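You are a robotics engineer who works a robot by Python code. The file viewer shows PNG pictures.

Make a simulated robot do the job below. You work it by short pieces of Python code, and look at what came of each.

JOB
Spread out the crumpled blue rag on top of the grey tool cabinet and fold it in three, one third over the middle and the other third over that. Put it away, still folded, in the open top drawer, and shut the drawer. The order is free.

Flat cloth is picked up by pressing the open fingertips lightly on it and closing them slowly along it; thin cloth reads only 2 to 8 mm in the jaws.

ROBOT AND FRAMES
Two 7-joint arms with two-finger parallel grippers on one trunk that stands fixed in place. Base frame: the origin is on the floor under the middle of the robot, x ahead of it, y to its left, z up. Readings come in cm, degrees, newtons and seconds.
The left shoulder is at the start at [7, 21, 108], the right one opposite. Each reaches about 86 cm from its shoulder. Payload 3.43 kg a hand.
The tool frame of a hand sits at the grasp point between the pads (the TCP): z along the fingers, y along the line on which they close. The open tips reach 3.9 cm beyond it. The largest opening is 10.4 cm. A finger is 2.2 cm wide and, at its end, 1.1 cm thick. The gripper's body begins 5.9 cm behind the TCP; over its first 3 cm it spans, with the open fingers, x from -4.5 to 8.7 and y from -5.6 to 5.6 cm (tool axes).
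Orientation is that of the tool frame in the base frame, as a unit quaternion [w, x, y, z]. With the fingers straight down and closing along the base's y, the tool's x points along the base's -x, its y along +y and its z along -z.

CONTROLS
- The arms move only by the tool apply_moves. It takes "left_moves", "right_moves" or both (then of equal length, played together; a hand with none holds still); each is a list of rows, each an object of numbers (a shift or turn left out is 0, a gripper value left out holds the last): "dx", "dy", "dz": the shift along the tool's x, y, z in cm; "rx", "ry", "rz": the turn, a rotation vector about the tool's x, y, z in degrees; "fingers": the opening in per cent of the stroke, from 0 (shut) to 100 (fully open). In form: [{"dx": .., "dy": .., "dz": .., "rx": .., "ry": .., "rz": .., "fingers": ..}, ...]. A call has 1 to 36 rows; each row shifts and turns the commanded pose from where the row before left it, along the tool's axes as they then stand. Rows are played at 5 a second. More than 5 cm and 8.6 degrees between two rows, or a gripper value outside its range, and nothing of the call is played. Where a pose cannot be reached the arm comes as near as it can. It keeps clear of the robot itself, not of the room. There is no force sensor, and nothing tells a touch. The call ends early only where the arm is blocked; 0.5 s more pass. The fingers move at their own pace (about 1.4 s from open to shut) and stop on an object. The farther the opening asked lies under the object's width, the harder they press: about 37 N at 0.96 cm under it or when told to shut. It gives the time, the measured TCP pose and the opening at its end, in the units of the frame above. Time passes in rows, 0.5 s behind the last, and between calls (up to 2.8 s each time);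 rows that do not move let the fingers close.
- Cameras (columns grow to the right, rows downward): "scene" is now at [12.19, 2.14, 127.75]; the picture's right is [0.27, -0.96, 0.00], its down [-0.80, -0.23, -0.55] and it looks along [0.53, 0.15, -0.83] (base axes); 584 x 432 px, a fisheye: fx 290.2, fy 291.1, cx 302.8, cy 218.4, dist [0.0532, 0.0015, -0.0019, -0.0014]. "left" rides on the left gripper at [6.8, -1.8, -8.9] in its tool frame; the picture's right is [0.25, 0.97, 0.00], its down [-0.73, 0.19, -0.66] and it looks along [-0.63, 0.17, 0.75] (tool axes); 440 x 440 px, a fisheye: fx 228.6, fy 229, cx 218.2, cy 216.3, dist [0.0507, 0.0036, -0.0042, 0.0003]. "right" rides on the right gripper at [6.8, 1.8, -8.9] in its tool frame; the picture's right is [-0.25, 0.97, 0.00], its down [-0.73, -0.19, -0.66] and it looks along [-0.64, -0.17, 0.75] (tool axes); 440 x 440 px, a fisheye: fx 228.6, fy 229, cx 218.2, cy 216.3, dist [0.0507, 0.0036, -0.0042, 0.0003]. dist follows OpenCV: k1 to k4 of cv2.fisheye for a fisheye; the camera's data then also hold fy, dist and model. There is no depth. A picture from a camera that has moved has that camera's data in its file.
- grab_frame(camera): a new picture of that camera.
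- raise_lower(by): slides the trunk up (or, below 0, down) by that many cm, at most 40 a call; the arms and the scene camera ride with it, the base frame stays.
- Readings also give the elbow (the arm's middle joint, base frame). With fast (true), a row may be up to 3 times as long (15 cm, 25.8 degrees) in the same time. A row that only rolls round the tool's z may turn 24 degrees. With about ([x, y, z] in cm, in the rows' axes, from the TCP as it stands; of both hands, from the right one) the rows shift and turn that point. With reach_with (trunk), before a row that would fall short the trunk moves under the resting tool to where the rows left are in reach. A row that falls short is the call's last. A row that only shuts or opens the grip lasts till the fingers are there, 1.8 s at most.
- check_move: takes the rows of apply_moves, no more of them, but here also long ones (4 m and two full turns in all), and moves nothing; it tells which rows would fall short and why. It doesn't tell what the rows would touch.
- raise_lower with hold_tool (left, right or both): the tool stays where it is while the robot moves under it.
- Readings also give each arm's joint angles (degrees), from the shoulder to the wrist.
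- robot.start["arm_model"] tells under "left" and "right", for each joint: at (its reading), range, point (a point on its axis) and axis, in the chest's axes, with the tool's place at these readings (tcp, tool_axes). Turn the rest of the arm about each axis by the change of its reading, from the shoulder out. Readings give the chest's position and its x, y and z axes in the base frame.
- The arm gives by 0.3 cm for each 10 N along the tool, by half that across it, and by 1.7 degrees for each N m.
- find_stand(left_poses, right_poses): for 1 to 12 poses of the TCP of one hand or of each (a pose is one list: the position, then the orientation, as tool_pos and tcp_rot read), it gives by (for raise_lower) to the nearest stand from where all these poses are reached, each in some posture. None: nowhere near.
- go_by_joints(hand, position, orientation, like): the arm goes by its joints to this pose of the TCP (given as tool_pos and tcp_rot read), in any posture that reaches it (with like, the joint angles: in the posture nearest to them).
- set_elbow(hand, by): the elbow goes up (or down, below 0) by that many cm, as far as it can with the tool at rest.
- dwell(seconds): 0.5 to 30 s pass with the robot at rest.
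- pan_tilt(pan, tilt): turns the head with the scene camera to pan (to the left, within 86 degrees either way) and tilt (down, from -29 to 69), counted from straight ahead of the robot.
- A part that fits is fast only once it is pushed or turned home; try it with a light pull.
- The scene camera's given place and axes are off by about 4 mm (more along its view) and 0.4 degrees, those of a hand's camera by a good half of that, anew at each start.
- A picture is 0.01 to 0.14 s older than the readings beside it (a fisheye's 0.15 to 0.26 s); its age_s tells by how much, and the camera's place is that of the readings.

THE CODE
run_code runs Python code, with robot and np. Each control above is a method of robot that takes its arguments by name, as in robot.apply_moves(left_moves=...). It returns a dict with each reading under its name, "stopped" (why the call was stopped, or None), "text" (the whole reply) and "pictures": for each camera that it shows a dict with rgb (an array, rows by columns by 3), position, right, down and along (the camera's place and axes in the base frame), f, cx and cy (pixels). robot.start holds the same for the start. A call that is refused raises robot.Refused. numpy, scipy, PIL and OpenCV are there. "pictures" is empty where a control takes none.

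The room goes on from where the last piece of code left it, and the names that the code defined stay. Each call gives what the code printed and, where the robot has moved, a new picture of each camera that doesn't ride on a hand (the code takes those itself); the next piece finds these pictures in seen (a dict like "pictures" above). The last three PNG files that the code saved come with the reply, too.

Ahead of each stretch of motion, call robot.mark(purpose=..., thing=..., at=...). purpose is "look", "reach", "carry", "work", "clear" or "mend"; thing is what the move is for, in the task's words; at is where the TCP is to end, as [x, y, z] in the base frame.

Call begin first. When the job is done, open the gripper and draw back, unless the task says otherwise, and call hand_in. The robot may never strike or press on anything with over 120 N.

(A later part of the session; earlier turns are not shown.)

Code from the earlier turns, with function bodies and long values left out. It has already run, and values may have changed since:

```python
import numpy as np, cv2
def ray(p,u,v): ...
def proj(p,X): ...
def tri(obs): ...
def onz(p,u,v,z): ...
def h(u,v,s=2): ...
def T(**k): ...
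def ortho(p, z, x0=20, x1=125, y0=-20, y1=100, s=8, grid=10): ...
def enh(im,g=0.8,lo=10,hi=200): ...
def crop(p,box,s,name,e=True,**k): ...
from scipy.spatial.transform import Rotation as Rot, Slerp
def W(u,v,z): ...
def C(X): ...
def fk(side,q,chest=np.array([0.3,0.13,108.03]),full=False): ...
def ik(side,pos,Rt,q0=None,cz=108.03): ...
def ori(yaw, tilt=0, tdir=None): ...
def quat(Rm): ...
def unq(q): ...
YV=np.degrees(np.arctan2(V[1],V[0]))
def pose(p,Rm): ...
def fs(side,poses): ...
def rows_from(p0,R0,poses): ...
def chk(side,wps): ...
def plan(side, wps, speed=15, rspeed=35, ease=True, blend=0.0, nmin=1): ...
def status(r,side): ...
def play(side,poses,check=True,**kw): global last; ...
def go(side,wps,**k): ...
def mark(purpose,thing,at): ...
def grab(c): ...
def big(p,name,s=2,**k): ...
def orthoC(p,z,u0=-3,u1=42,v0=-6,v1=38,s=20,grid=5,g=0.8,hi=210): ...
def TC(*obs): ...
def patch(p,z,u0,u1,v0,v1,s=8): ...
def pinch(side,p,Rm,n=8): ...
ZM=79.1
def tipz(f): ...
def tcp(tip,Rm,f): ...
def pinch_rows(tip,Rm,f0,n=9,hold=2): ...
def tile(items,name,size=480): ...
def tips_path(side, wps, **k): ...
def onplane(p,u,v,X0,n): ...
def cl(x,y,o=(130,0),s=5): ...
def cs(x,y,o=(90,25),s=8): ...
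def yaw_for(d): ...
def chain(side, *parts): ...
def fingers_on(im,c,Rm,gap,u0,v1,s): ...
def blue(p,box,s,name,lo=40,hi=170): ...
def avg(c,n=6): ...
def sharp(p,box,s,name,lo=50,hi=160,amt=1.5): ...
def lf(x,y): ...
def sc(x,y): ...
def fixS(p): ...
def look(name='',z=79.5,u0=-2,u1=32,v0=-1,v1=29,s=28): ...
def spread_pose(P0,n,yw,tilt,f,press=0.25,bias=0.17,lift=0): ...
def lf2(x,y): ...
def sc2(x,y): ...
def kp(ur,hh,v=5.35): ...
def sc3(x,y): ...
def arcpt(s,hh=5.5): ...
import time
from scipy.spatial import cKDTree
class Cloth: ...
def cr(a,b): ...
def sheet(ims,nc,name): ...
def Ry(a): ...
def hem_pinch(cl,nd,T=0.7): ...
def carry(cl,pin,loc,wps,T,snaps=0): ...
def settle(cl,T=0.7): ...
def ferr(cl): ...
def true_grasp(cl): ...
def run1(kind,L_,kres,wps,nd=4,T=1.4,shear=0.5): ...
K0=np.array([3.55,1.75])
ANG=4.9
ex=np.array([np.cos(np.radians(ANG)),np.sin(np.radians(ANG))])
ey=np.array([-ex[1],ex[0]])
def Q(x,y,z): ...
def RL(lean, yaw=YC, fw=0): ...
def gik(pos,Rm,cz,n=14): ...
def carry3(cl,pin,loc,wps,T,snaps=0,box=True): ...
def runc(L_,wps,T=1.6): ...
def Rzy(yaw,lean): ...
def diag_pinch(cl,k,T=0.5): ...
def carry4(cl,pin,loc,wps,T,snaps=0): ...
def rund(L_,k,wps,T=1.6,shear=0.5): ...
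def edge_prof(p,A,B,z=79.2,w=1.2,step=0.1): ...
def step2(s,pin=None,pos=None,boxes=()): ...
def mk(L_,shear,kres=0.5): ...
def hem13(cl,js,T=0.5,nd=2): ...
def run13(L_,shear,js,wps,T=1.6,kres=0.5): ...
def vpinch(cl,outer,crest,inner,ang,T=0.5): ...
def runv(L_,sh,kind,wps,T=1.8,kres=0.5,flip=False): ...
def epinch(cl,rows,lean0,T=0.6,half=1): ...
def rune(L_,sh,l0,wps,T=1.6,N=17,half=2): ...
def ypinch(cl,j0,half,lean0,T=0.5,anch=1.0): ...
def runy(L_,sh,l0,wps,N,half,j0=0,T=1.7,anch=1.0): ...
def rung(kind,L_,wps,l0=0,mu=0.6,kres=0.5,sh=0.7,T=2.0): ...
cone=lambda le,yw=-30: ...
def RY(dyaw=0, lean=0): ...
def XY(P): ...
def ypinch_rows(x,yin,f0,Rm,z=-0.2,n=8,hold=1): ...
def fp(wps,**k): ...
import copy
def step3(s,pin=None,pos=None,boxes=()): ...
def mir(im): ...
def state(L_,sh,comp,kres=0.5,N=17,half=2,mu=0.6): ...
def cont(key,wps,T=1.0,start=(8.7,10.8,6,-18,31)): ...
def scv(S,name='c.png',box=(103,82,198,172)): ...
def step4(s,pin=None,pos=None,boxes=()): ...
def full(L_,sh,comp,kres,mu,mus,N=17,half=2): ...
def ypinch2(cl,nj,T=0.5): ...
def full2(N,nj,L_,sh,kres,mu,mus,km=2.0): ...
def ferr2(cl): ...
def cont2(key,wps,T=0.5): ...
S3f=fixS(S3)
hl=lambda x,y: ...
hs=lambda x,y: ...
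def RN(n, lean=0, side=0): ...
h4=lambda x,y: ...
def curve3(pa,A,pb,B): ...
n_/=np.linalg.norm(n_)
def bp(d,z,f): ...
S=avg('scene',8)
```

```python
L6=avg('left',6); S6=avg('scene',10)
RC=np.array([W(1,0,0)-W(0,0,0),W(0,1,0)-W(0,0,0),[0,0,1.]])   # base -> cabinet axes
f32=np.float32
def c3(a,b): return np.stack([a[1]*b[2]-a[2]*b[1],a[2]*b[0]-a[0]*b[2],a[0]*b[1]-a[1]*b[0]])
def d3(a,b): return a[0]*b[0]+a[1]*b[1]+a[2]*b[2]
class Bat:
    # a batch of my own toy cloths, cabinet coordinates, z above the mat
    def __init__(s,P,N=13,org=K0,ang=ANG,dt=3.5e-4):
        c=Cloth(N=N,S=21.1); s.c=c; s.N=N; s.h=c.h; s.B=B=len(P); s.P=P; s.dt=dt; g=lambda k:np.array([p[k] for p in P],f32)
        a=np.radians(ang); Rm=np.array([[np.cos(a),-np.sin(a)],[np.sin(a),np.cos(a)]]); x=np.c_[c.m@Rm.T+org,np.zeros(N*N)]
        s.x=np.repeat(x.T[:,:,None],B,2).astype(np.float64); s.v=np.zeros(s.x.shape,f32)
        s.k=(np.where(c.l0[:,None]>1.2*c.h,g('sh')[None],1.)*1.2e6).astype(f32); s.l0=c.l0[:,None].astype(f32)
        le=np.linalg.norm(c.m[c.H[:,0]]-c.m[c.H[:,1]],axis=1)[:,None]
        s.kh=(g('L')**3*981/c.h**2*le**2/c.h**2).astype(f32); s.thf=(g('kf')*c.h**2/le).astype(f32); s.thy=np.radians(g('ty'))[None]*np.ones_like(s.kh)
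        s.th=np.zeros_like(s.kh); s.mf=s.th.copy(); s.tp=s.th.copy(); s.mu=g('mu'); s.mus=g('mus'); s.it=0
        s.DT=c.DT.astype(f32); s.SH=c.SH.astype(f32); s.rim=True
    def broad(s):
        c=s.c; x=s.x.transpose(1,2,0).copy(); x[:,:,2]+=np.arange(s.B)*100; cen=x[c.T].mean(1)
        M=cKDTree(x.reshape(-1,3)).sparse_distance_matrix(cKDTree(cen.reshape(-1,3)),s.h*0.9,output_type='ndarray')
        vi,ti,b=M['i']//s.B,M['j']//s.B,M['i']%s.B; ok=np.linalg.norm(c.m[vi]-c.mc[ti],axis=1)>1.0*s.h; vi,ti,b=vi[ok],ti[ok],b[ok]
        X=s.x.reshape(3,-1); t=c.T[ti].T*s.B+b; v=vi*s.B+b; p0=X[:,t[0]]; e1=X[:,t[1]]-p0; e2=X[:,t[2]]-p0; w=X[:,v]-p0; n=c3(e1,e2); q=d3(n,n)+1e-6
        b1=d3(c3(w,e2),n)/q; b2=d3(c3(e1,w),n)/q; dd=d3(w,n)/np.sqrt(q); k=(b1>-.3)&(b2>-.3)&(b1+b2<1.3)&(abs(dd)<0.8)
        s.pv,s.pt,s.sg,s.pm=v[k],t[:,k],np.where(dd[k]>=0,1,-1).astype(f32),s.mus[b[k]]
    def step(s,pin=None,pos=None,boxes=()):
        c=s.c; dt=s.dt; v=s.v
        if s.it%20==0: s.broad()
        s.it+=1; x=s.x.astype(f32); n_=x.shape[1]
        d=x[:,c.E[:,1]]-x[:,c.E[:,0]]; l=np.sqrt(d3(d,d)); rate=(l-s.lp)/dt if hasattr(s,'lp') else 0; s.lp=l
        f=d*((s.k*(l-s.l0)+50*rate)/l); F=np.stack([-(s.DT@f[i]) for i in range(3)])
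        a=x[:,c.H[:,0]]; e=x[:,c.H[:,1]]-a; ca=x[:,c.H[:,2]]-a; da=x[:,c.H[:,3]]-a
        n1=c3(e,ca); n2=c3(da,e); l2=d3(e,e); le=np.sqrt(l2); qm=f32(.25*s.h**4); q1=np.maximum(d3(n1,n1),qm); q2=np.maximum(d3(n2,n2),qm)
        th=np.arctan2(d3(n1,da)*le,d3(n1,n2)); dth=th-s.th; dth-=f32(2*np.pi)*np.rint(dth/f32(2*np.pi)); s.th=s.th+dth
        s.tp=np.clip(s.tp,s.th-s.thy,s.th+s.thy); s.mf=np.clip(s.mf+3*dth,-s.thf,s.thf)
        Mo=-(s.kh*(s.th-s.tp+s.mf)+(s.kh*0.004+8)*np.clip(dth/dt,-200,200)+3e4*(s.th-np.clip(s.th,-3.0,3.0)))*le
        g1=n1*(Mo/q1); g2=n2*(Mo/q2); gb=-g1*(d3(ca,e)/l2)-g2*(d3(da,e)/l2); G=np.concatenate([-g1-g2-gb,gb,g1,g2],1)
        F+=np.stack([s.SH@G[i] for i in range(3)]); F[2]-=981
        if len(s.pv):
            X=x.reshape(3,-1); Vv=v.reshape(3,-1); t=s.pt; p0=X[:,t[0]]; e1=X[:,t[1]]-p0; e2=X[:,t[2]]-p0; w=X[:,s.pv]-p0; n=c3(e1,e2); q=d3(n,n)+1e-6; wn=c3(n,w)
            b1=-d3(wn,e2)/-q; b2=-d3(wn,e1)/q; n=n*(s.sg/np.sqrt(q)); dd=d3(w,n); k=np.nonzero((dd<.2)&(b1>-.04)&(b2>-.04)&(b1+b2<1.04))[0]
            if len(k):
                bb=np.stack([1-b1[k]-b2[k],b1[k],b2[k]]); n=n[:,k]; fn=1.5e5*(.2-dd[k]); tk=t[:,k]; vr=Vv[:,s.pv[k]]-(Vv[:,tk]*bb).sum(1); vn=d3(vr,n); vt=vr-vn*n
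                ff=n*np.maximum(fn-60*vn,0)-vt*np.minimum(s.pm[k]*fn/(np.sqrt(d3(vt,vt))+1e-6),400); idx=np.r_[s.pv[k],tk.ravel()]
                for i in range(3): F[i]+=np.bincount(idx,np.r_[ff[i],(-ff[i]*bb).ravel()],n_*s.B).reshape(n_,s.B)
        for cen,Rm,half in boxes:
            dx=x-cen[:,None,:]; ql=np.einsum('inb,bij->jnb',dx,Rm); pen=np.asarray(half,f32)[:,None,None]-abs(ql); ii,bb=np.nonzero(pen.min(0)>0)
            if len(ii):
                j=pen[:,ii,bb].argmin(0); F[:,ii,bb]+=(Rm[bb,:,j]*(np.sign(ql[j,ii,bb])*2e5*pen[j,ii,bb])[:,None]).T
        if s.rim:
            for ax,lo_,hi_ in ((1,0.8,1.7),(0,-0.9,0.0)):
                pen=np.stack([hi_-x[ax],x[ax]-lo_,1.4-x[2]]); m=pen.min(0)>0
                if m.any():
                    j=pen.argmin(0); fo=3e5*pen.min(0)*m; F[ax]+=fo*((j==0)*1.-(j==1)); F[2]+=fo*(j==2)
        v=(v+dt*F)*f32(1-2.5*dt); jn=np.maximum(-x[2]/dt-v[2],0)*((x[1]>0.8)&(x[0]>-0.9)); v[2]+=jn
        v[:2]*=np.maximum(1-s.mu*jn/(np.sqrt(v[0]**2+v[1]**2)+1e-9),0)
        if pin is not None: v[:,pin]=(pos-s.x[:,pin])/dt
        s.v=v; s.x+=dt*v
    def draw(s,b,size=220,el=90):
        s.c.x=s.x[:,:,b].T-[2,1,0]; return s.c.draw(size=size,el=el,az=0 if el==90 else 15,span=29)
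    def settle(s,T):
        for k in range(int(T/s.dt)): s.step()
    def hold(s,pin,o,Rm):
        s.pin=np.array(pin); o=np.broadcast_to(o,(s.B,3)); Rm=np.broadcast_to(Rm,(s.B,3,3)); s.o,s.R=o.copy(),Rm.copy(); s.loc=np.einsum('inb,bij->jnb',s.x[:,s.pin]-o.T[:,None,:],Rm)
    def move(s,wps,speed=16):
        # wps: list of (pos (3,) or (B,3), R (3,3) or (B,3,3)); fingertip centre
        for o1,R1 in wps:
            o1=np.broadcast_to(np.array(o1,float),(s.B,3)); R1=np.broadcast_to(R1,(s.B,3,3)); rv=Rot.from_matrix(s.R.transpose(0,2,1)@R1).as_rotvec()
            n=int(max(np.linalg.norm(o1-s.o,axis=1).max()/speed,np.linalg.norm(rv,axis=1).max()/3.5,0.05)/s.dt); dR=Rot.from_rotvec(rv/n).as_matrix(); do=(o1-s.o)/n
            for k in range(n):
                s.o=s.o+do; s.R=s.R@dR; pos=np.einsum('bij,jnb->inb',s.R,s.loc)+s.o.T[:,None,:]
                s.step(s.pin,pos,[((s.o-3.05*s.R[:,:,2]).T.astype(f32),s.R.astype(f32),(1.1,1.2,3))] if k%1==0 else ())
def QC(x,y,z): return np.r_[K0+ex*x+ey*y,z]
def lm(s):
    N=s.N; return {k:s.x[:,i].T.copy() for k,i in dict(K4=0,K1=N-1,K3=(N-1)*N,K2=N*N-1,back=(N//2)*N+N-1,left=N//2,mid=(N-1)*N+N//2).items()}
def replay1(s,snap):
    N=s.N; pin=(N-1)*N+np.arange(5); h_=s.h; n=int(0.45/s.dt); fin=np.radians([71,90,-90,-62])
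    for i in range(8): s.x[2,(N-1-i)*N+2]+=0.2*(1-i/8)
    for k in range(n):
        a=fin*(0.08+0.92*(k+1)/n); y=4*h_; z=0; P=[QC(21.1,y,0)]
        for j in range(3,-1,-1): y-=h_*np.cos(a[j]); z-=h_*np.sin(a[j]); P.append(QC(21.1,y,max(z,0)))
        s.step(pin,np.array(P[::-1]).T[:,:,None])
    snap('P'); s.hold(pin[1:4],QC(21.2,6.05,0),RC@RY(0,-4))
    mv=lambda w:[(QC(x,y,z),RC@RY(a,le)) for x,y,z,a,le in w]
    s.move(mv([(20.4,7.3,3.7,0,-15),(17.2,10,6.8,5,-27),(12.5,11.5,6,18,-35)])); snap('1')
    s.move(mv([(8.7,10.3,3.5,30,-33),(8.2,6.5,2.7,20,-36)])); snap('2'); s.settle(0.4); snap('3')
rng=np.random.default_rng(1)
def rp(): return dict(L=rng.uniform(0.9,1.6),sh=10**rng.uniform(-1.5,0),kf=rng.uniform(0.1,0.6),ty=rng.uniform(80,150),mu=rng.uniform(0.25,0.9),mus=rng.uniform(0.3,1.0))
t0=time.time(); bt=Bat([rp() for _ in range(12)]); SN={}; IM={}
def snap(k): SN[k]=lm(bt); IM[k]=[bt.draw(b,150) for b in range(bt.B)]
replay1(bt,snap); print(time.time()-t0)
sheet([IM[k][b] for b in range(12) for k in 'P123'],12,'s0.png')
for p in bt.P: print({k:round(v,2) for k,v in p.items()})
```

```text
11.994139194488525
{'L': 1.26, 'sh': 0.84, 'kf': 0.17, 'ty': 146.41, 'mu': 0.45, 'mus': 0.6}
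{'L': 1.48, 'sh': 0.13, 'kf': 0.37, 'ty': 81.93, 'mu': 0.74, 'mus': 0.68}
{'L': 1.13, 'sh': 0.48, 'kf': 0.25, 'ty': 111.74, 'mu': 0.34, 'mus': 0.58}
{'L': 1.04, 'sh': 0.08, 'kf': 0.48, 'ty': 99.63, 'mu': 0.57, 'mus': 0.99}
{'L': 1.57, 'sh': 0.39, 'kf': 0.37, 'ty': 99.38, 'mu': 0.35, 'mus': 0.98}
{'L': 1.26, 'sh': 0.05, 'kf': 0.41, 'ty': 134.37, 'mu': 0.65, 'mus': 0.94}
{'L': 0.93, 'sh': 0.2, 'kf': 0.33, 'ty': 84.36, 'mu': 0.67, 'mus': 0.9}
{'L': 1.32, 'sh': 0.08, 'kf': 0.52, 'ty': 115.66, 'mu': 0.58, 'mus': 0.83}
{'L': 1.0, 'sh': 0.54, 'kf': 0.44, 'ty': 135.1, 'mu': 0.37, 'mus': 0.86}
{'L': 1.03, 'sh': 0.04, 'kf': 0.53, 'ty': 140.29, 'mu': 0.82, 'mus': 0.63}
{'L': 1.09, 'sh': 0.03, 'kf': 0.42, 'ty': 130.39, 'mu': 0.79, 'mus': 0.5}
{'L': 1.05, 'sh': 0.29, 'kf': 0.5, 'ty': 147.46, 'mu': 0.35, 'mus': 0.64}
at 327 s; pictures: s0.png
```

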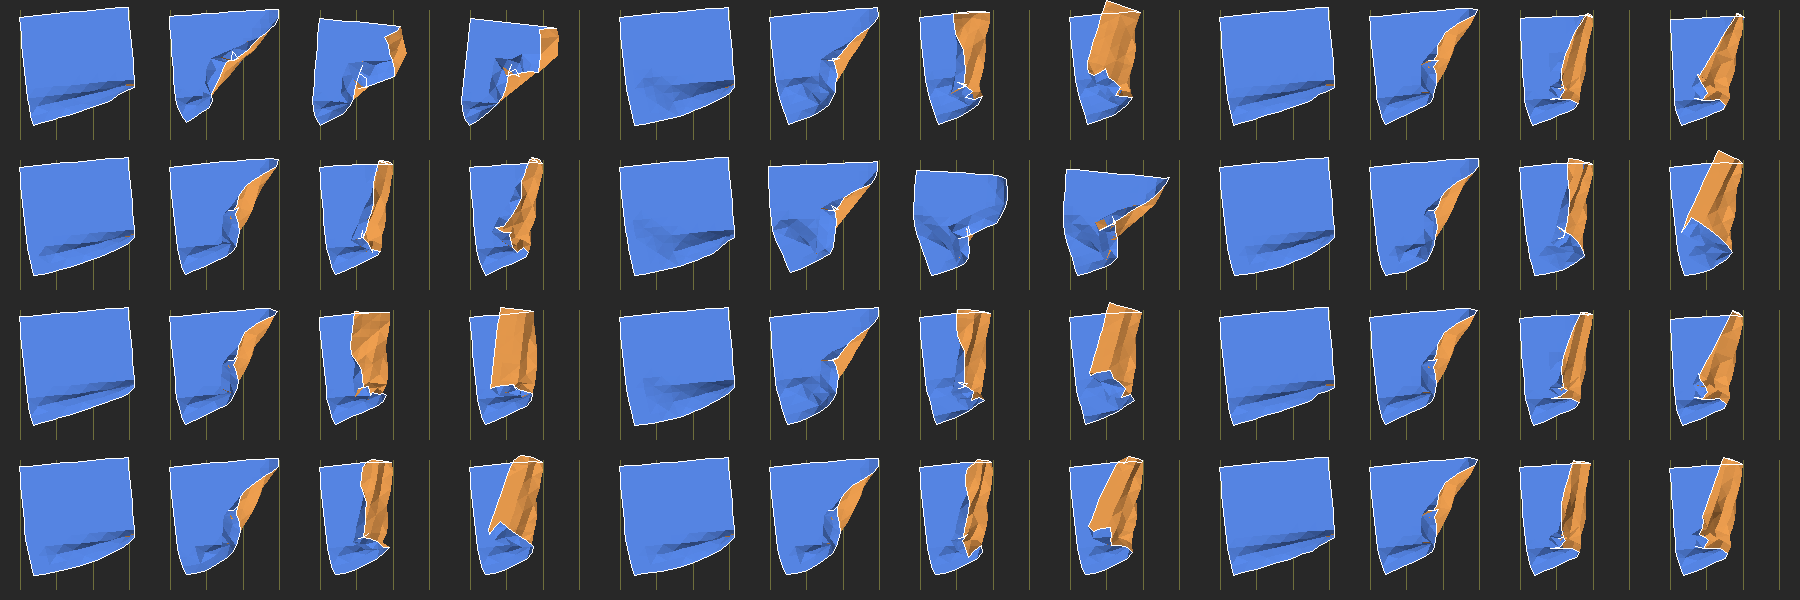

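```python
sv=lambda x,y:(103+(x+.5)/10-.5,82+(y+.5)/10-.5)
for nm,px in (('K1 s3',(138,437)),('K4rim s3',(260,838)),('K1 s4',(183,415)),('K4rim s4',(255,838)),('K1 s5',(183,432)),('K4rim s5',(280,832)),('back s5',(540,303))):
    print(nm,C(onz(S3f,*sv(*px),79.2)).round(2))
def RNc(*a): return RC@RN(*a)
def replay2(s,snap):
    N=s.N; k3=(N-1)*N; o=s.x[:,k3].T.copy(); o[:,2]+=0.4; s.hold([k3],o,RNc(n_,14,6))
    s.move([((9.9,8.9,1.9),RNc(n_,10,8)),((10.2,6.8,4.6),RNc((0.25,0.97),0,10))]); snap('3b')
    s.move([((11.3,4.8,7.0),RNc((0.45,0.9),0,8)),((14,3.8,9.4),RNc((0.7,0.7),0,5))]); snap('4')
    s.move([((19,3.9,6.9),RNc((0.85,0.5),-10,0)),((22.3,4.2,3.9),RNc((0.8,0.6),-12,0))]); snap('5')
OBS={'P':dict(K4=(5.3,1.8),K1=(1.3,22.5)),'1':dict(K4=(6.1,1.8),K1=(1.1,22.4)),'2':dict(K4=(3.7,1.8),K1=(2.1,21.6),K2=(13.6,21.4),back=(12.6,21.3)),
     '3':dict(K4=(3.9,1.8),K1=(1.85,21.7),K2=(13.3,21.9),K3=(9.35,10.15),mid=(10.2,13.5),left=(1.9,11.3)),'4':dict(K1=(3.7,21.9),K2=(14.2,19.9),back=(13.8,19.8),K4=(4.0,1.8)),'5':dict(K1=(3.5,21.2),K4=(4.8,1.8))}
def score(): return np.sqrt(np.mean([np.minimum(((SN[k][n][:,:2]-np.array(p))**2).sum(1),16) for k in OBS if k in SN for n,p in OBS[k].items()],0))
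def rp(): return dict(L=rng.uniform(0.9,1.8),sh=10**rng.uniform(-2.2,-0.4),kf=rng.uniform(0.1,0.8),ty=rng.uniform(70,150),mu=10**rng.uniform(-0.9,-0.1),mus=rng.uniform(0.3,1.1))
t0=time.time(); bt=Bat([rp() for _ in range(40)]); SN={}; IM={}
replay1(bt,snap); replay2(bt,snap); sc=score(); print(time.time()-t0); od=np.argsort(sc); RES=[(sc[b],bt.P[b]) for b in od]
sheet([IM[k][b] for b in od[:12] for k in ('P','1','2','3','4','5')],12,'s0.png')
for b in od[:12]: print(round(sc[b],2),{k:round(v,3) for k,v in bt.P[b].items()})
```

```text
K1 s3 [ 1.38 22.38 79.2 ]
K4rim s3 [ 3.73  3.01 79.2 ]
K1 s4 [ 2.8  22.47 79.2 ]
K4rim s4 [ 3.61  3.09 79.2 ]
K1 s5 [ 2.76 21.6  79.2 ]
K4rim s5 [ 4.25  2.9  79.2 ]
back s5 [13.52 20.43 79.2 ]
55.71946930885315
1.15 {'L': 0.995, 'sh': 0.087, 'kf': 0.366, 'ty': 128.024, 'mu': 0.42, 'mus': 0.645}
1.43 {'L': 1.226, 'sh': 0.148, 'kf': 0.119, 'ty': 105.745, 'mu': 0.25, 'mus': 0.682}
1.49 {'L': 0.968, 'sh': 0.341, 'kf': 0.478, 'ty': 131.912, 'mu': 0.334, 'mus': 0.789}
1.64 {'L': 0.931, 'sh': 0.014, 'kf': 0.572, 'ty': 115.645, 'mu': 0.169, 'mus': 1.062}
1.68 {'L': 1.463, 'sh': 0.112, 'kf': 0.465, 'ty': 94.717, 'mu': 0.261, 'mus': 1.053}
1.84 {'L': 1.081, 'sh': 0.379, 'kf': 0.631, 'ty': 98.783, 'mu': 0.41, 'mus': 0.605}
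1.84 {'L': 1.149, 'sh': 0.062, 'kf': 0.49, 'ty': 109.919, 'mu': 0.275, 'mus': 0.761}
1.85 {'L': 1.069, 'sh': 0.032, 'kf': 0.262, 'ty': 137.298, 'mu': 0.258, 'mus': 1.08}
1.94 {'L': 0.999, 'sh': 0.015, 'kf': 0.299, 'ty': 95.131, 'mu': 0.224, 'mus': 0.761}
1.95 {'L': 0.941, 'sh': 0.013, 'kf': 0.234, 'ty': 112.958, 'mu': 0.289, 'mus': 1.066}
1.99 {'L': 1.675, 'sh': 0.131, 'kf': 0.521, 'ty': 93.009, 'mu': 0.532, 'mus': 0.501}
2.06 {'L': 1.039, 'sh': 0.052, 'kf': 0.201, 'ty': 127.39, 'mu': 0.209, 'mus': 0.407}
at 327 s; pictures: s0.png
```

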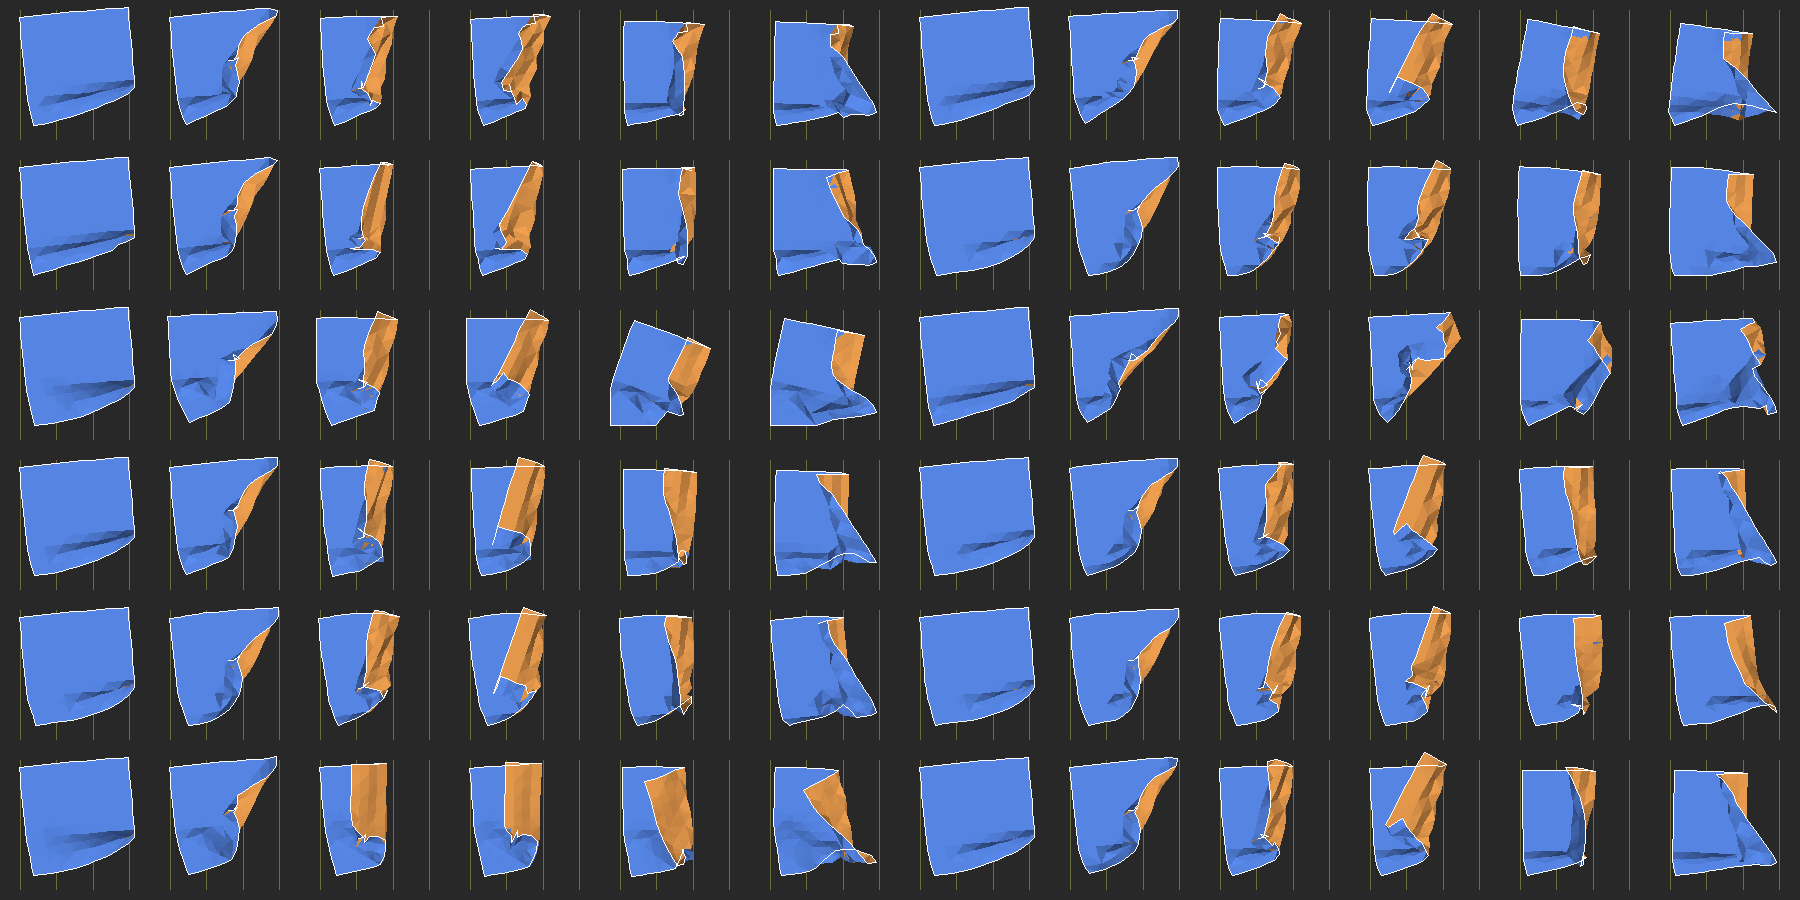

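```python
def clone(s,idx):
    t=copy.copy(s); idx=np.array(idx); t.B=len(idx); t.P=[s.P[i] for i in idx]
    for a in ('x','v','k','kh','thf','thy','th','mf','tp','mu','mus','lp','loc'):
        if hasattr(s,a): setattr(t,a,np.ascontiguousarray(getattr(s,a)[...,idx]))
    for a in ('o','R'):
        if hasattr(s,a): setattr(t,a,getattr(s,a)[idx].copy())
    t.it=0; return t
def tryp(base,idx,paths,speed=16,snaps=(),sett=0.4):
    t=clone(base,[i for p in paths for i in idx]); n=len(paths[0]); ims=[[] for _ in range(t.B)]
    for k in range(n):
        t.move([(np.array([p[k][0] for p in paths for i in idx],float),np.array([p[k][1] for p in paths for i in idx]))],speed)
        if k in snaps or k==n-1:
            for b in range(t.B): ims[b].append(t.draw(b,150))
    held=clone(t,range(t.B)); t.settle(sett)
    for b in range(t.B): ims[b].append(t.draw(b,150))
    return t,held,ims
B5=bt; top=[od[i] for i in (0,1,2,6,7,8)]
Rk=RNc((0.7,0.7),0,5)
paths=[[((19,6,5.5),Rk),((14,8,5.5),Rk),((9,7,3),Rk),((10.5,3,2),Rk)],
       [((18,4,5.5),Rk),((13,4,4.5),Rk),((10.5,3.5,3),Rk),((10.5,3,2),Rk)],
       [((17,8,5.5),Rk),((10,11,5.5),Rk),((5,8,3),Rk),((10.5,3,3),Rk)],
       [((23.5,1,3.5),Rk),((23,-2,3),Rk),((22,-3,2.5),Rk),((22,-3,2),Rk)],
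       [((24.5,6,3),Rk),((27,9,2),Rk),((28,4,2),Rk),((26,2,2),Rk)]]
t0=time.time(); t,held,ims=tryp(B5,top,paths); print(time.time()-t0)
sheet([i for b in ims for i in b],12,'s0.png')
```

```text
25.838011026382446
at 327 s; pictures: s0.png
```

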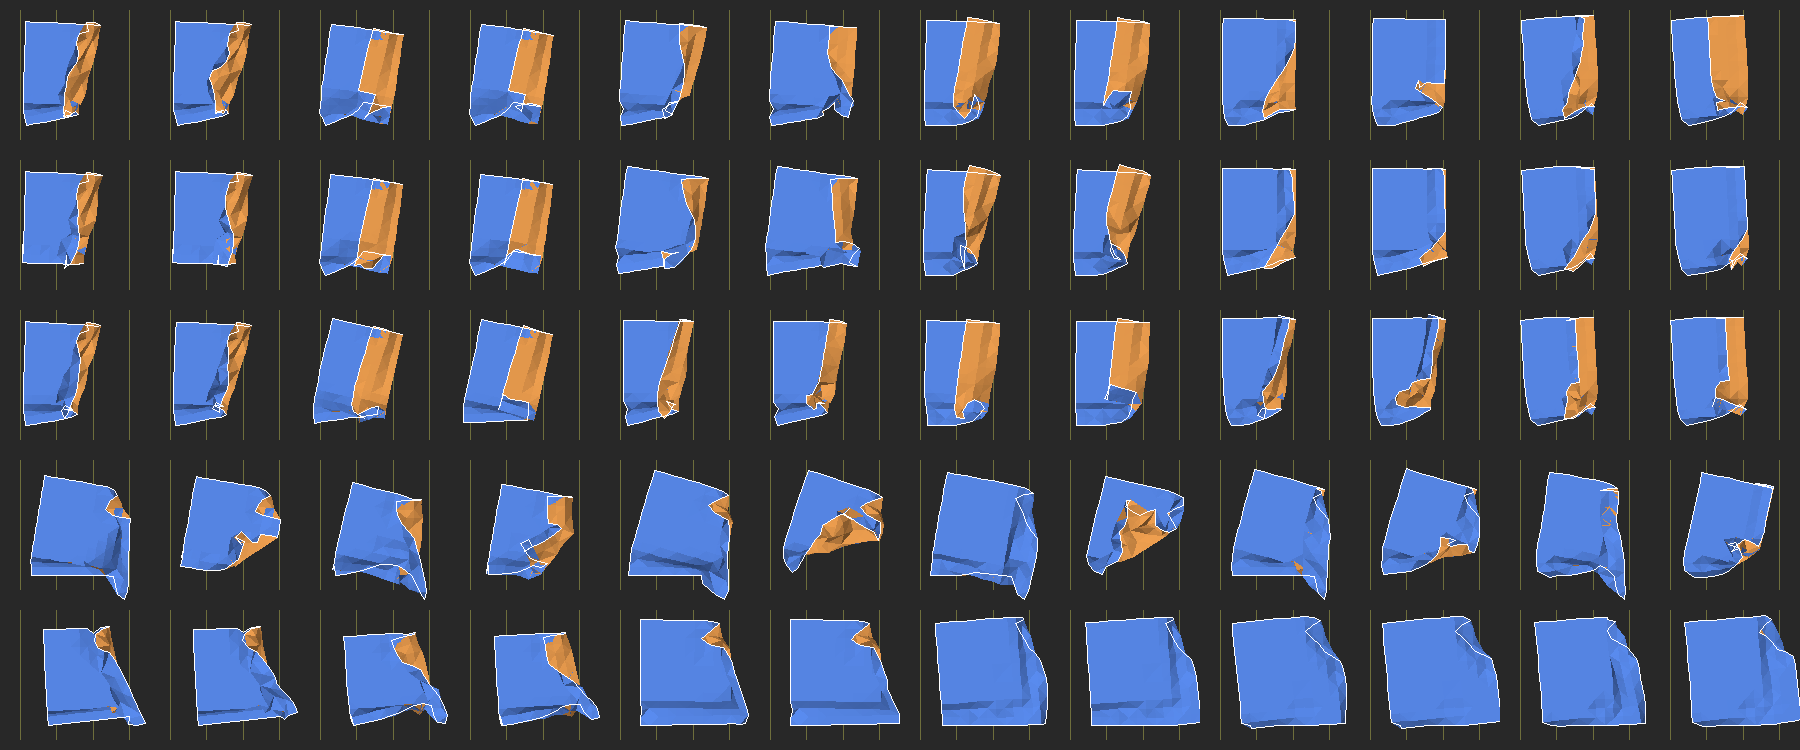

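```python
_old=Bat.step
def stepB(s,pin=None,pos=None,boxes=()):
    _old(s,pin,pos,boxes)
    m=s.x[2]<0
    if m.any(): s.x[2][m]=0; s.v[2][m]=0
Bat.step=stepB
def rp(): return dict(L=rng.uniform(0.9,1.35),sh=10**rng.uniform(-1.6,-0.7),kf=rng.uniform(0.2,0.55),ty=rng.uniform(115,150),mu=rng.uniform(0.22,0.5),mus=rng.uniform(0.5,1.0))
ENS=[rp() for _ in range(6)]
def edge_rep(t,side='R'):
    N=t.N; out=[]
    for b in range(t.B):
        X=t.x[:2,:,b].T; m=t.c.m; mid=(m[:,0]>7.5)&(m[:,0]<13.5); A=X[mid]-X[mid].mean(0); Bm=m[mid]-m[mid].mean(0)
        an=np.arctan2((A[:,0]*Bm[:,1]-A[:,1]*Bm[:,0]).sum(),(A*Bm).sum()); Rm=np.array([[np.cos(an),-np.sin(an)],[np.sin(an),np.cos(an)]]); Y=(X-X[mid].mean(0))@Rm.T+m[mid].mean(0)
        i0=(N-1)*N if side=='R' else 0; out.append(Y[[i0,i0+N//2,i0+N-1],0].round(1).tolist())
    return out
t0=time.time(); fb=Bat(ENS,org=np.array([3.0,5.0]),ang=0); N=13
Rx=RNc((1,0),0,0); fb1=clone(fb,range(6)); fb1.hold([(N-1)*N+6],np.array([24.1,15.55,0.3]),Rx)
P_=lambda pts:[((3+x,5+y,z),Rx) for x,y,z in pts]
paths=[P_([(19.5,10.55,3.5),(14,10.55,6),(9,10.55,4),(7,10.55,1.2)]),P_([(19,10.55,2),(14,10.55,3),(9,10.55,2.3),(7,10.55,1.2)]),P_([(20.5,10.55,4),(15,10.55,7.5),(7,10.55,4),(6,10.55,1.2)])]
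t,held,ims=tryp(fb1,range(6),paths,snaps=(1,)); print(edge_rep(t)); allims=[i for b in ims for i in b]
fb2=clone(fb,range(6)); fb2.hold([(N-1)*N],np.array([24.1,5,0.3]),Rx)
paths=[P_([(19.5,1.5,4),(14,4.5,6),(8,4,3),(7,-1,1.5)]),P_([(19.5,0.5,3.5),(14,1,5.5),(9,0,4),(7,-1,1.5)])]
t,held,ims=tryp(fb2,range(6),paths,snaps=(1,)); print(edge_rep(t)); allims+=[i for b in ims for i in b]
sheet([i.resize((110,110)) for i in allims],18,'s0.png'); print(time.time()-t0)
for p in ENS: print({k:round(v,2) for k,v in p.items()})
```

```text
[[7.4, 7.2, 7.4], [12.3, 7.0, 12.3], [15.7, 10.6, 15.7], [12.3, 7.1, 12.3], [7.6, 7.5, 7.6], [13.0, 7.8, 13.0], [10.6, 7.6, 10.6], [8.9, 7.0, 8.9], [10.5, 10.6, 10.5], [10.6, 10.6, 10.6], [8.1, 8.1, 8.1], [7.7, 7.7, 7.7], [12.2, 7.1, 12.2], [12.3, 7.0, 12.3], [12.3, 7.0, 12.3], [10.9, 10.1, 10.9], [12.1, 7.1, 12.1], [12.3, 7.0, 12.3]]
[[7.6, 8.0, 8.5], [7.1, 8.8, 13.2], [9.2, 10.2, 10.7], [8.0, 9.0, 13.0], [10.5, 10.5, 10.6], [7.0, 8.0, 12.2], [10.6, 10.5, 12.9], [7.1, 8.5, 11.5], [10.8, 13.3, 15.9], [10.7, 12.9, 15.4], [10.9, 13.1, 14.7], [10.6, 12.3, 15.7]]
29.988862991333008
{'L': 1.18, 'sh': 0.04, 'kf': 0.34, 'ty': 148.15, 'mu': 0.4, 'mus': 0.79}
{'L': 0.93, 'sh': 0.03, 'kf': 0.27, 'ty': 119.82, 'mu': 0.5, 'mus': 0.5}
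{'L': 1.06, 'sh': 0.03, 'kf': 0.42, 'ty': 116.63, 'mu': 0.24, 'mus': 0.54}
{'L': 1.02, 'sh': 0.08, 'kf': 0.48, 'ty': 124.35, 'mu': 0.3, 'mus': 0.91}
{'L': 1.24, 'sh': 0.03, 'kf': 0.48, 'ty': 144.09, 'mu': 0.27, 'mus': 0.81}
{'L': 0.99, 'sh': 0.04, 'kf': 0.37, 'ty': 133.28, 'mu': 0.35, 'mus': 0.77}
at 327 s; pictures: s0.png
```

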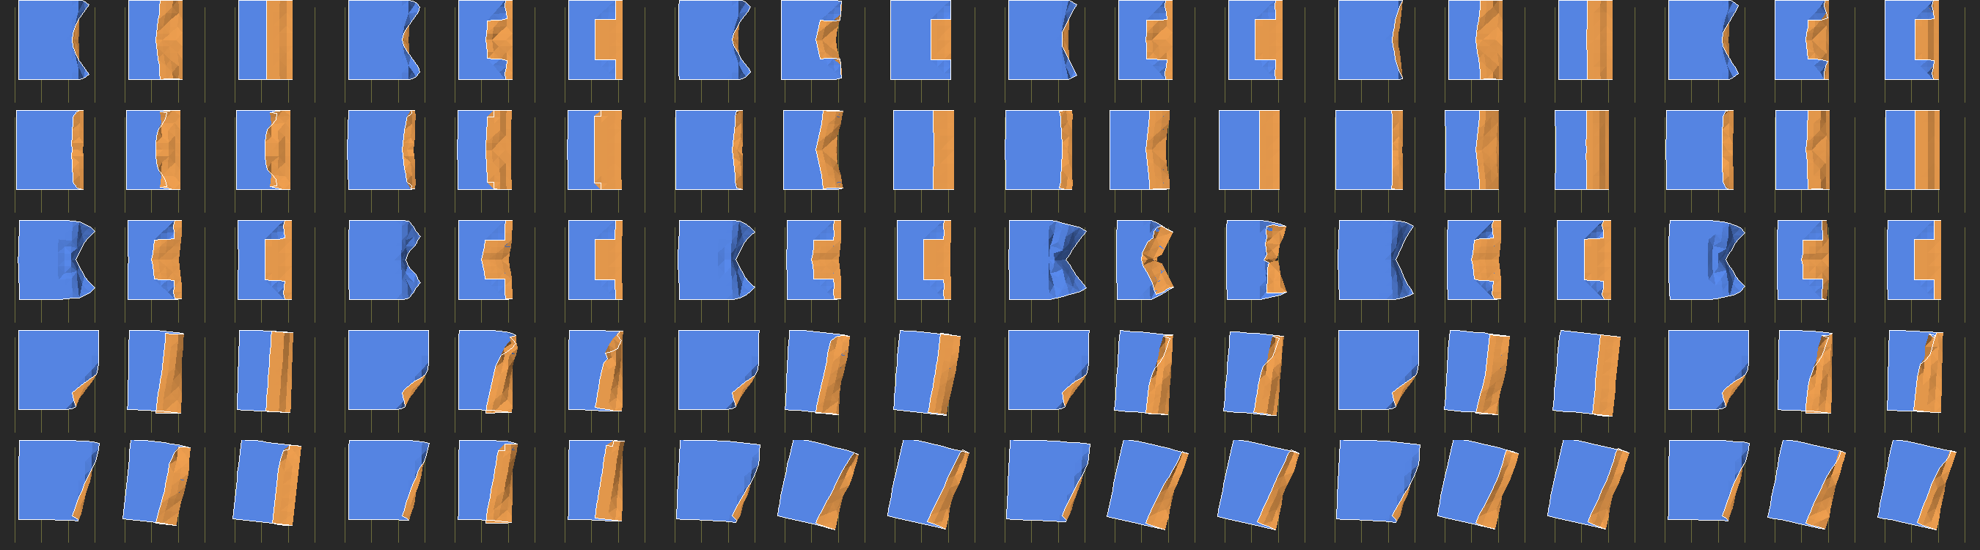

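```python
def rp(): return dict(L=rng.uniform(0.95,1.45),sh=10**rng.uniform(-1.6,-0.8),kf=rng.uniform(0.15,0.55),ty=rng.uniform(115,155),mu=rng.uniform(0.18,0.42),mus=rng.uniform(0.5,1.0))
OBS['4'].update(K1=(3.2,21.8),K4=(3.8,1.8)); OBS['5'].update(K1=(3.2,21.0),K4=(4.5,1.8),back=(13.8,19.7))
t0=time.time(); bt=Bat([rp() for _ in range(40)]); SN={}; IM={}
replay1(bt,snap); replay2(bt,snap); sc=score(); print(time.time()-t0); od=np.argsort(sc)
sheet([IM[k][b] for b in od[:12] for k in ('P','1','2','3','4','5')],12,'s0.png')
for b in od[:12]: print(round(sc[b],2),{k:round(v,3) for k,v in bt.P[b].items()})
```

```text
64.0369668006897
1.4 {'L': 1.019, 'sh': 0.055, 'kf': 0.364, 'ty': 132.449, 'mu': 0.324, 'mus': 0.749}
1.48 {'L': 1.188, 'sh': 0.082, 'kf': 0.304, 'ty': 154.498, 'mu': 0.277, 'mus': 0.65}
1.54 {'L': 1.094, 'sh': 0.148, 'kf': 0.256, 'ty': 143.567, 'mu': 0.411, 'mus': 0.881}
1.59 {'L': 1.157, 'sh': 0.089, 'kf': 0.282, 'ty': 139.276, 'mu': 0.355, 'mus': 0.565}
1.6 {'L': 1.049, 'sh': 0.06, 'kf': 0.304, 'ty': 139.556, 'mu': 0.24, 'mus': 0.55}
1.6 {'L': 1.03, 'sh': 0.057, 'kf': 0.326, 'ty': 140.293, 'mu': 0.271, 'mus': 0.838}
1.61 {'L': 1.033, 'sh': 0.136, 'kf': 0.213, 'ty': 145.288, 'mu': 0.255, 'mus': 0.681}
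1.61 {'L': 1.054, 'sh': 0.071, 'kf': 0.461, 'ty': 152.184, 'mu': 0.39, 'mus': 0.568}
1.71 {'L': 0.96, 'sh': 0.034, 'kf': 0.274, 'ty': 136.28, 'mu': 0.267, 'mus': 0.941}
1.72 {'L': 0.992, 'sh': 0.045, 'kf': 0.252, 'ty': 144.844, 'mu': 0.266, 'mus': 0.544}
1.74 {'L': 1.037, 'sh': 0.061, 'kf': 0.301, 'ty': 139.924, 'mu': 0.3, 'mus': 0.518}
1.81 {'L': 1.038, 'sh': 0.029, 'kf': 0.18, 'ty': 117.764, 'mu': 0.202, 'mus': 0.917}
at 327 s; pictures: s0.png
```

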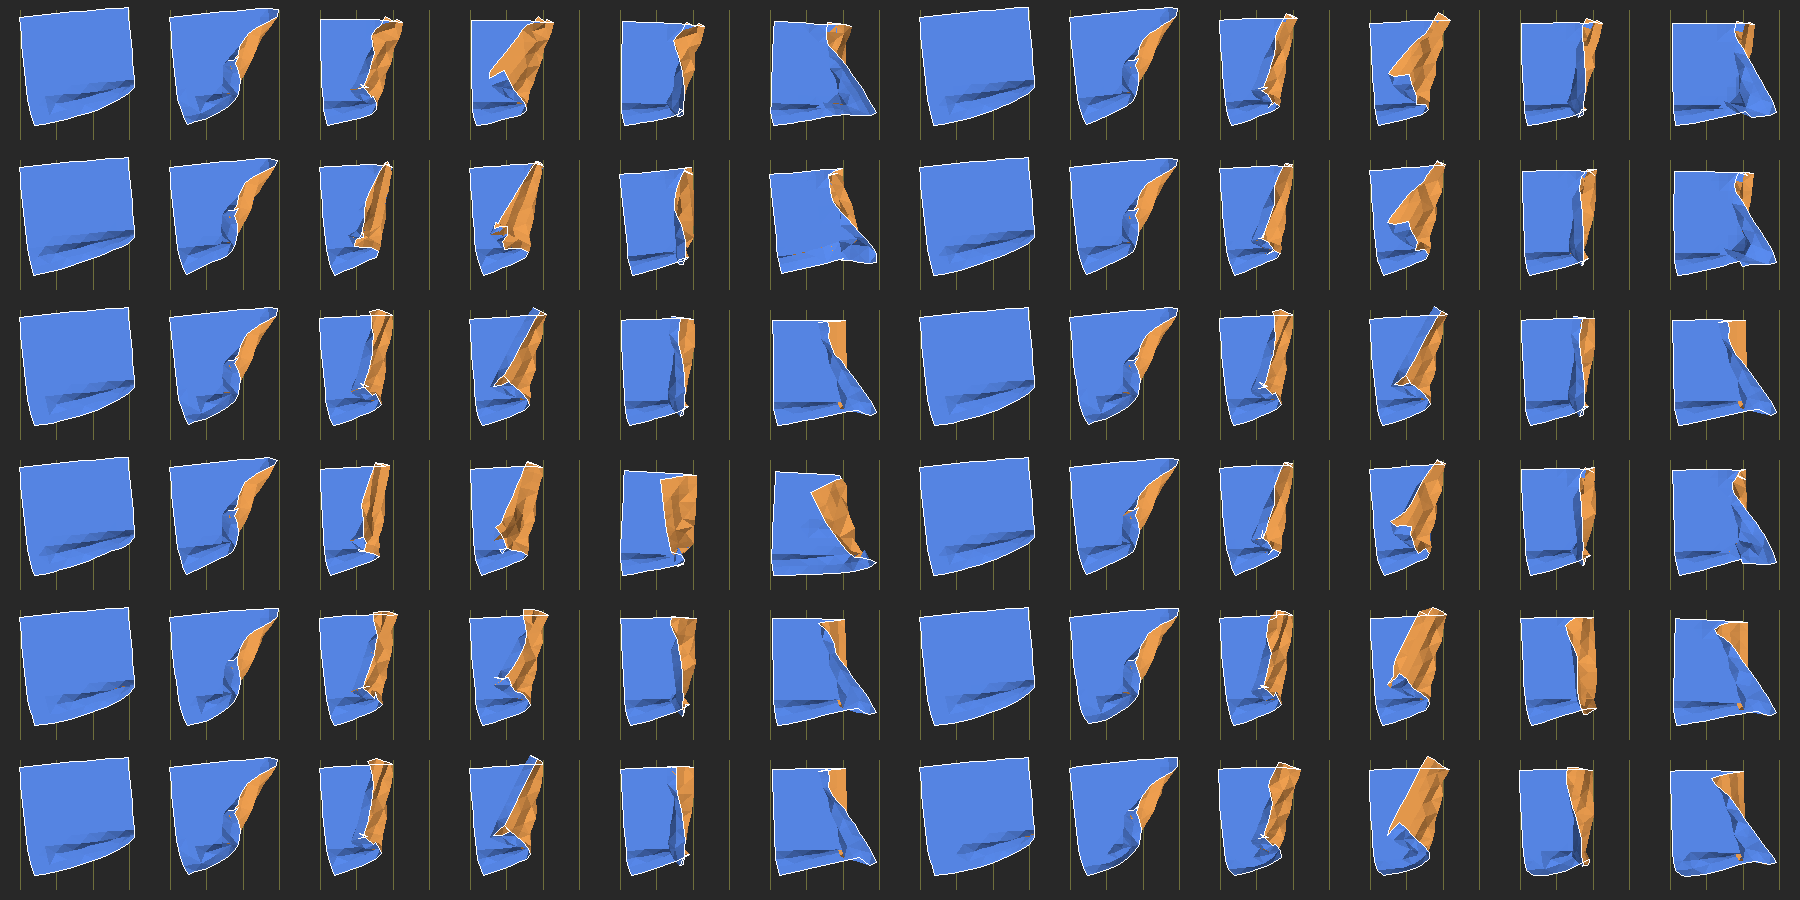

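```python
Rl=RN((0.8,0.6),-12,0)
r=play('left',tips_path('left',[(W(24.2,3.9,ZM+2.2),Rl,0),(W(24.8,3.9,ZM+1.4),Rl,0)],speed=5,blend=0.5))
mark('mend','blue rag: pull the rucks out toward the back',tcp(W(11,14,ZM+9),ori(38,10,38),100))
ps=chain('left',
  lambda:tips_path('left',[(W(24.8,3.9,ZM+1.6),Rl,16)],speed=1,nmin=2),
  lambda:tips_path('left',[(W(24.6,3.6,ZM+4.5),Rl,25),(W(12,12,ZM+10),ori(38,8,38),100)],speed=11,rspeed=38,blend=0.8))
print(len(ps)); r=play('left',ps)
L,S=look(); S=avg('scene',8); scv(S,'b.png')
```

```text
t=328.2 left pos [56.78 38.66 82.82] cab [24.51  3.45 82.82] err [-0.07 -0.17  0.16] aerr 0.5 gap 0.13 q [-47.8, 139.9, 22.3, 93.0, -40.2, 21.2, 39.7] chest z 103.17 stopped None
27
t=334.1 left pos [53.5  53.23 93.06] cab [11.79 11.27 93.06] err [-0.24 -0.02  0.1 ] aerr 0.7 gap 10.28 q [-43.6, 134.7, 28.8, 66.8, -73.3, 31.4, 140.1] chest z 102.98 stopped None
at 334 s; pictures: scene, a.png, c.png, b.png
```

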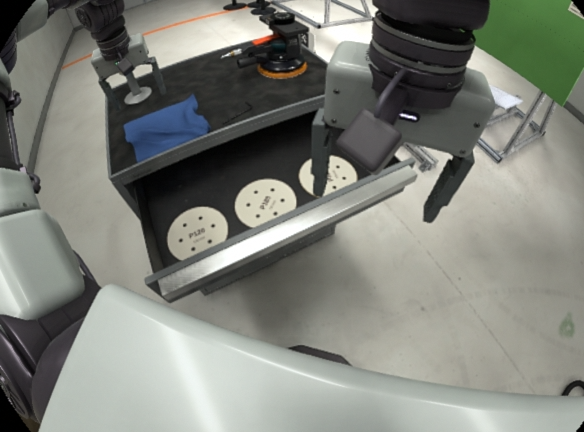

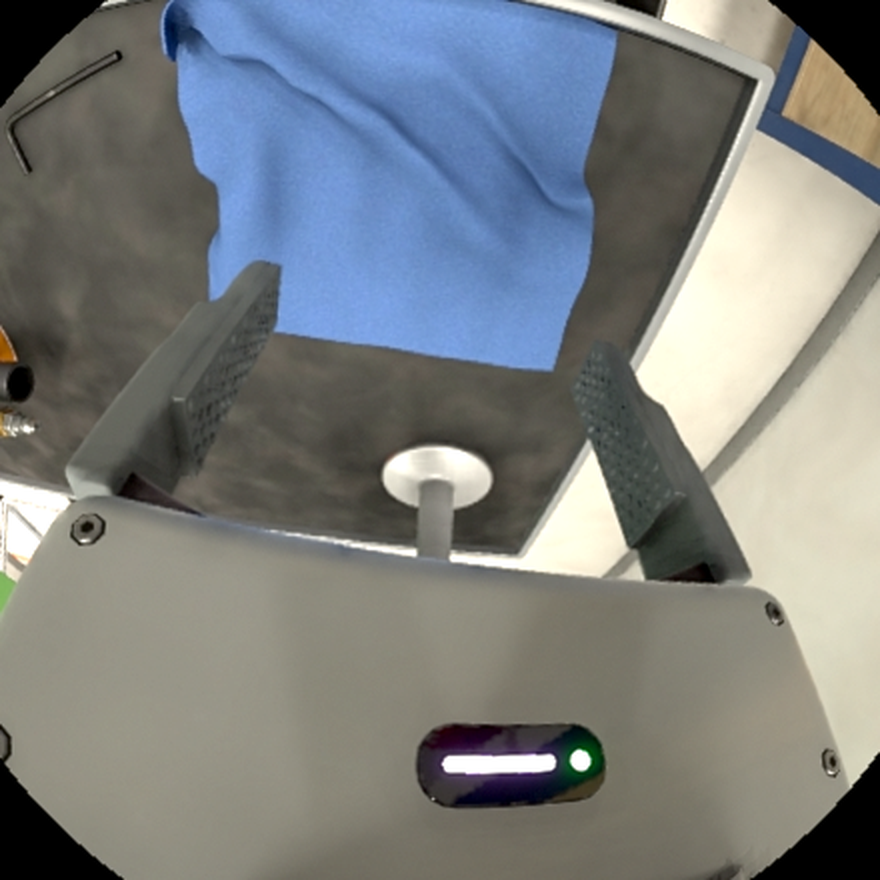

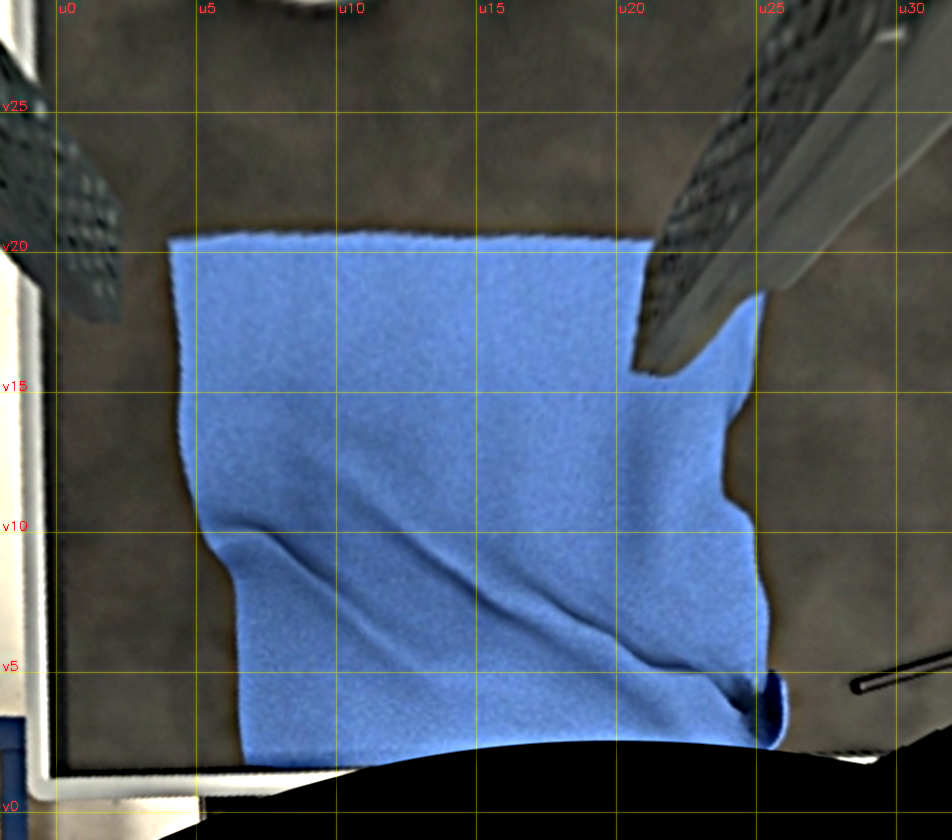

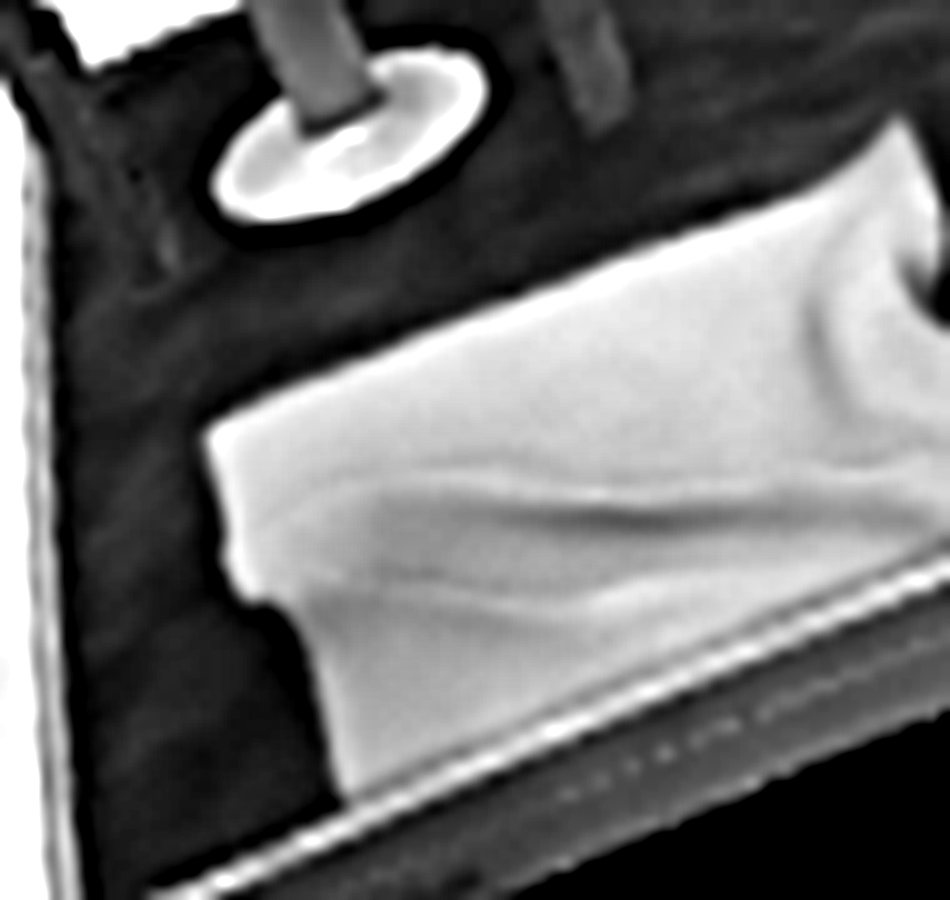

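```python
Rd=ori(YV,24,YV); zc=ZM+0.95*np.sin(np.radians(24))-0.25
def dp(u,v,dz=0): return (W(u,v+0.87,zc+dz),Rd,100)
mark('mend','blue rag: pull the rucks out toward the back',tcp(*dp(14.6,22.3)))
ps=chain('left',lambda:tips_path('left',[dp(16.2,18.5,2.0),dp(16.2,18.6)],speed=10,rspeed=30,blend=0.5),
               lambda:tips_path('left',[dp(14.6,22.2)],speed=4))
print(len(ps)); r=play('left',ps)
L,S=look(); S=avg('scene',8); scv(S,'b.png',(110,80,215,172))
```

```text
16
t=337.8 left pos [62.66 58.33 83.18] cab [14.53 21.39 83.18] err [-0.11 -0.01  0.38] aerr 0.4 gap 10.22 q [-63.9, 136.4, 32.1, 55.2, -52.1, 16.6, 150.8] chest z 102.96 stopped None
at 338 s; pictures: scene, a.png, c.png, b.png
```

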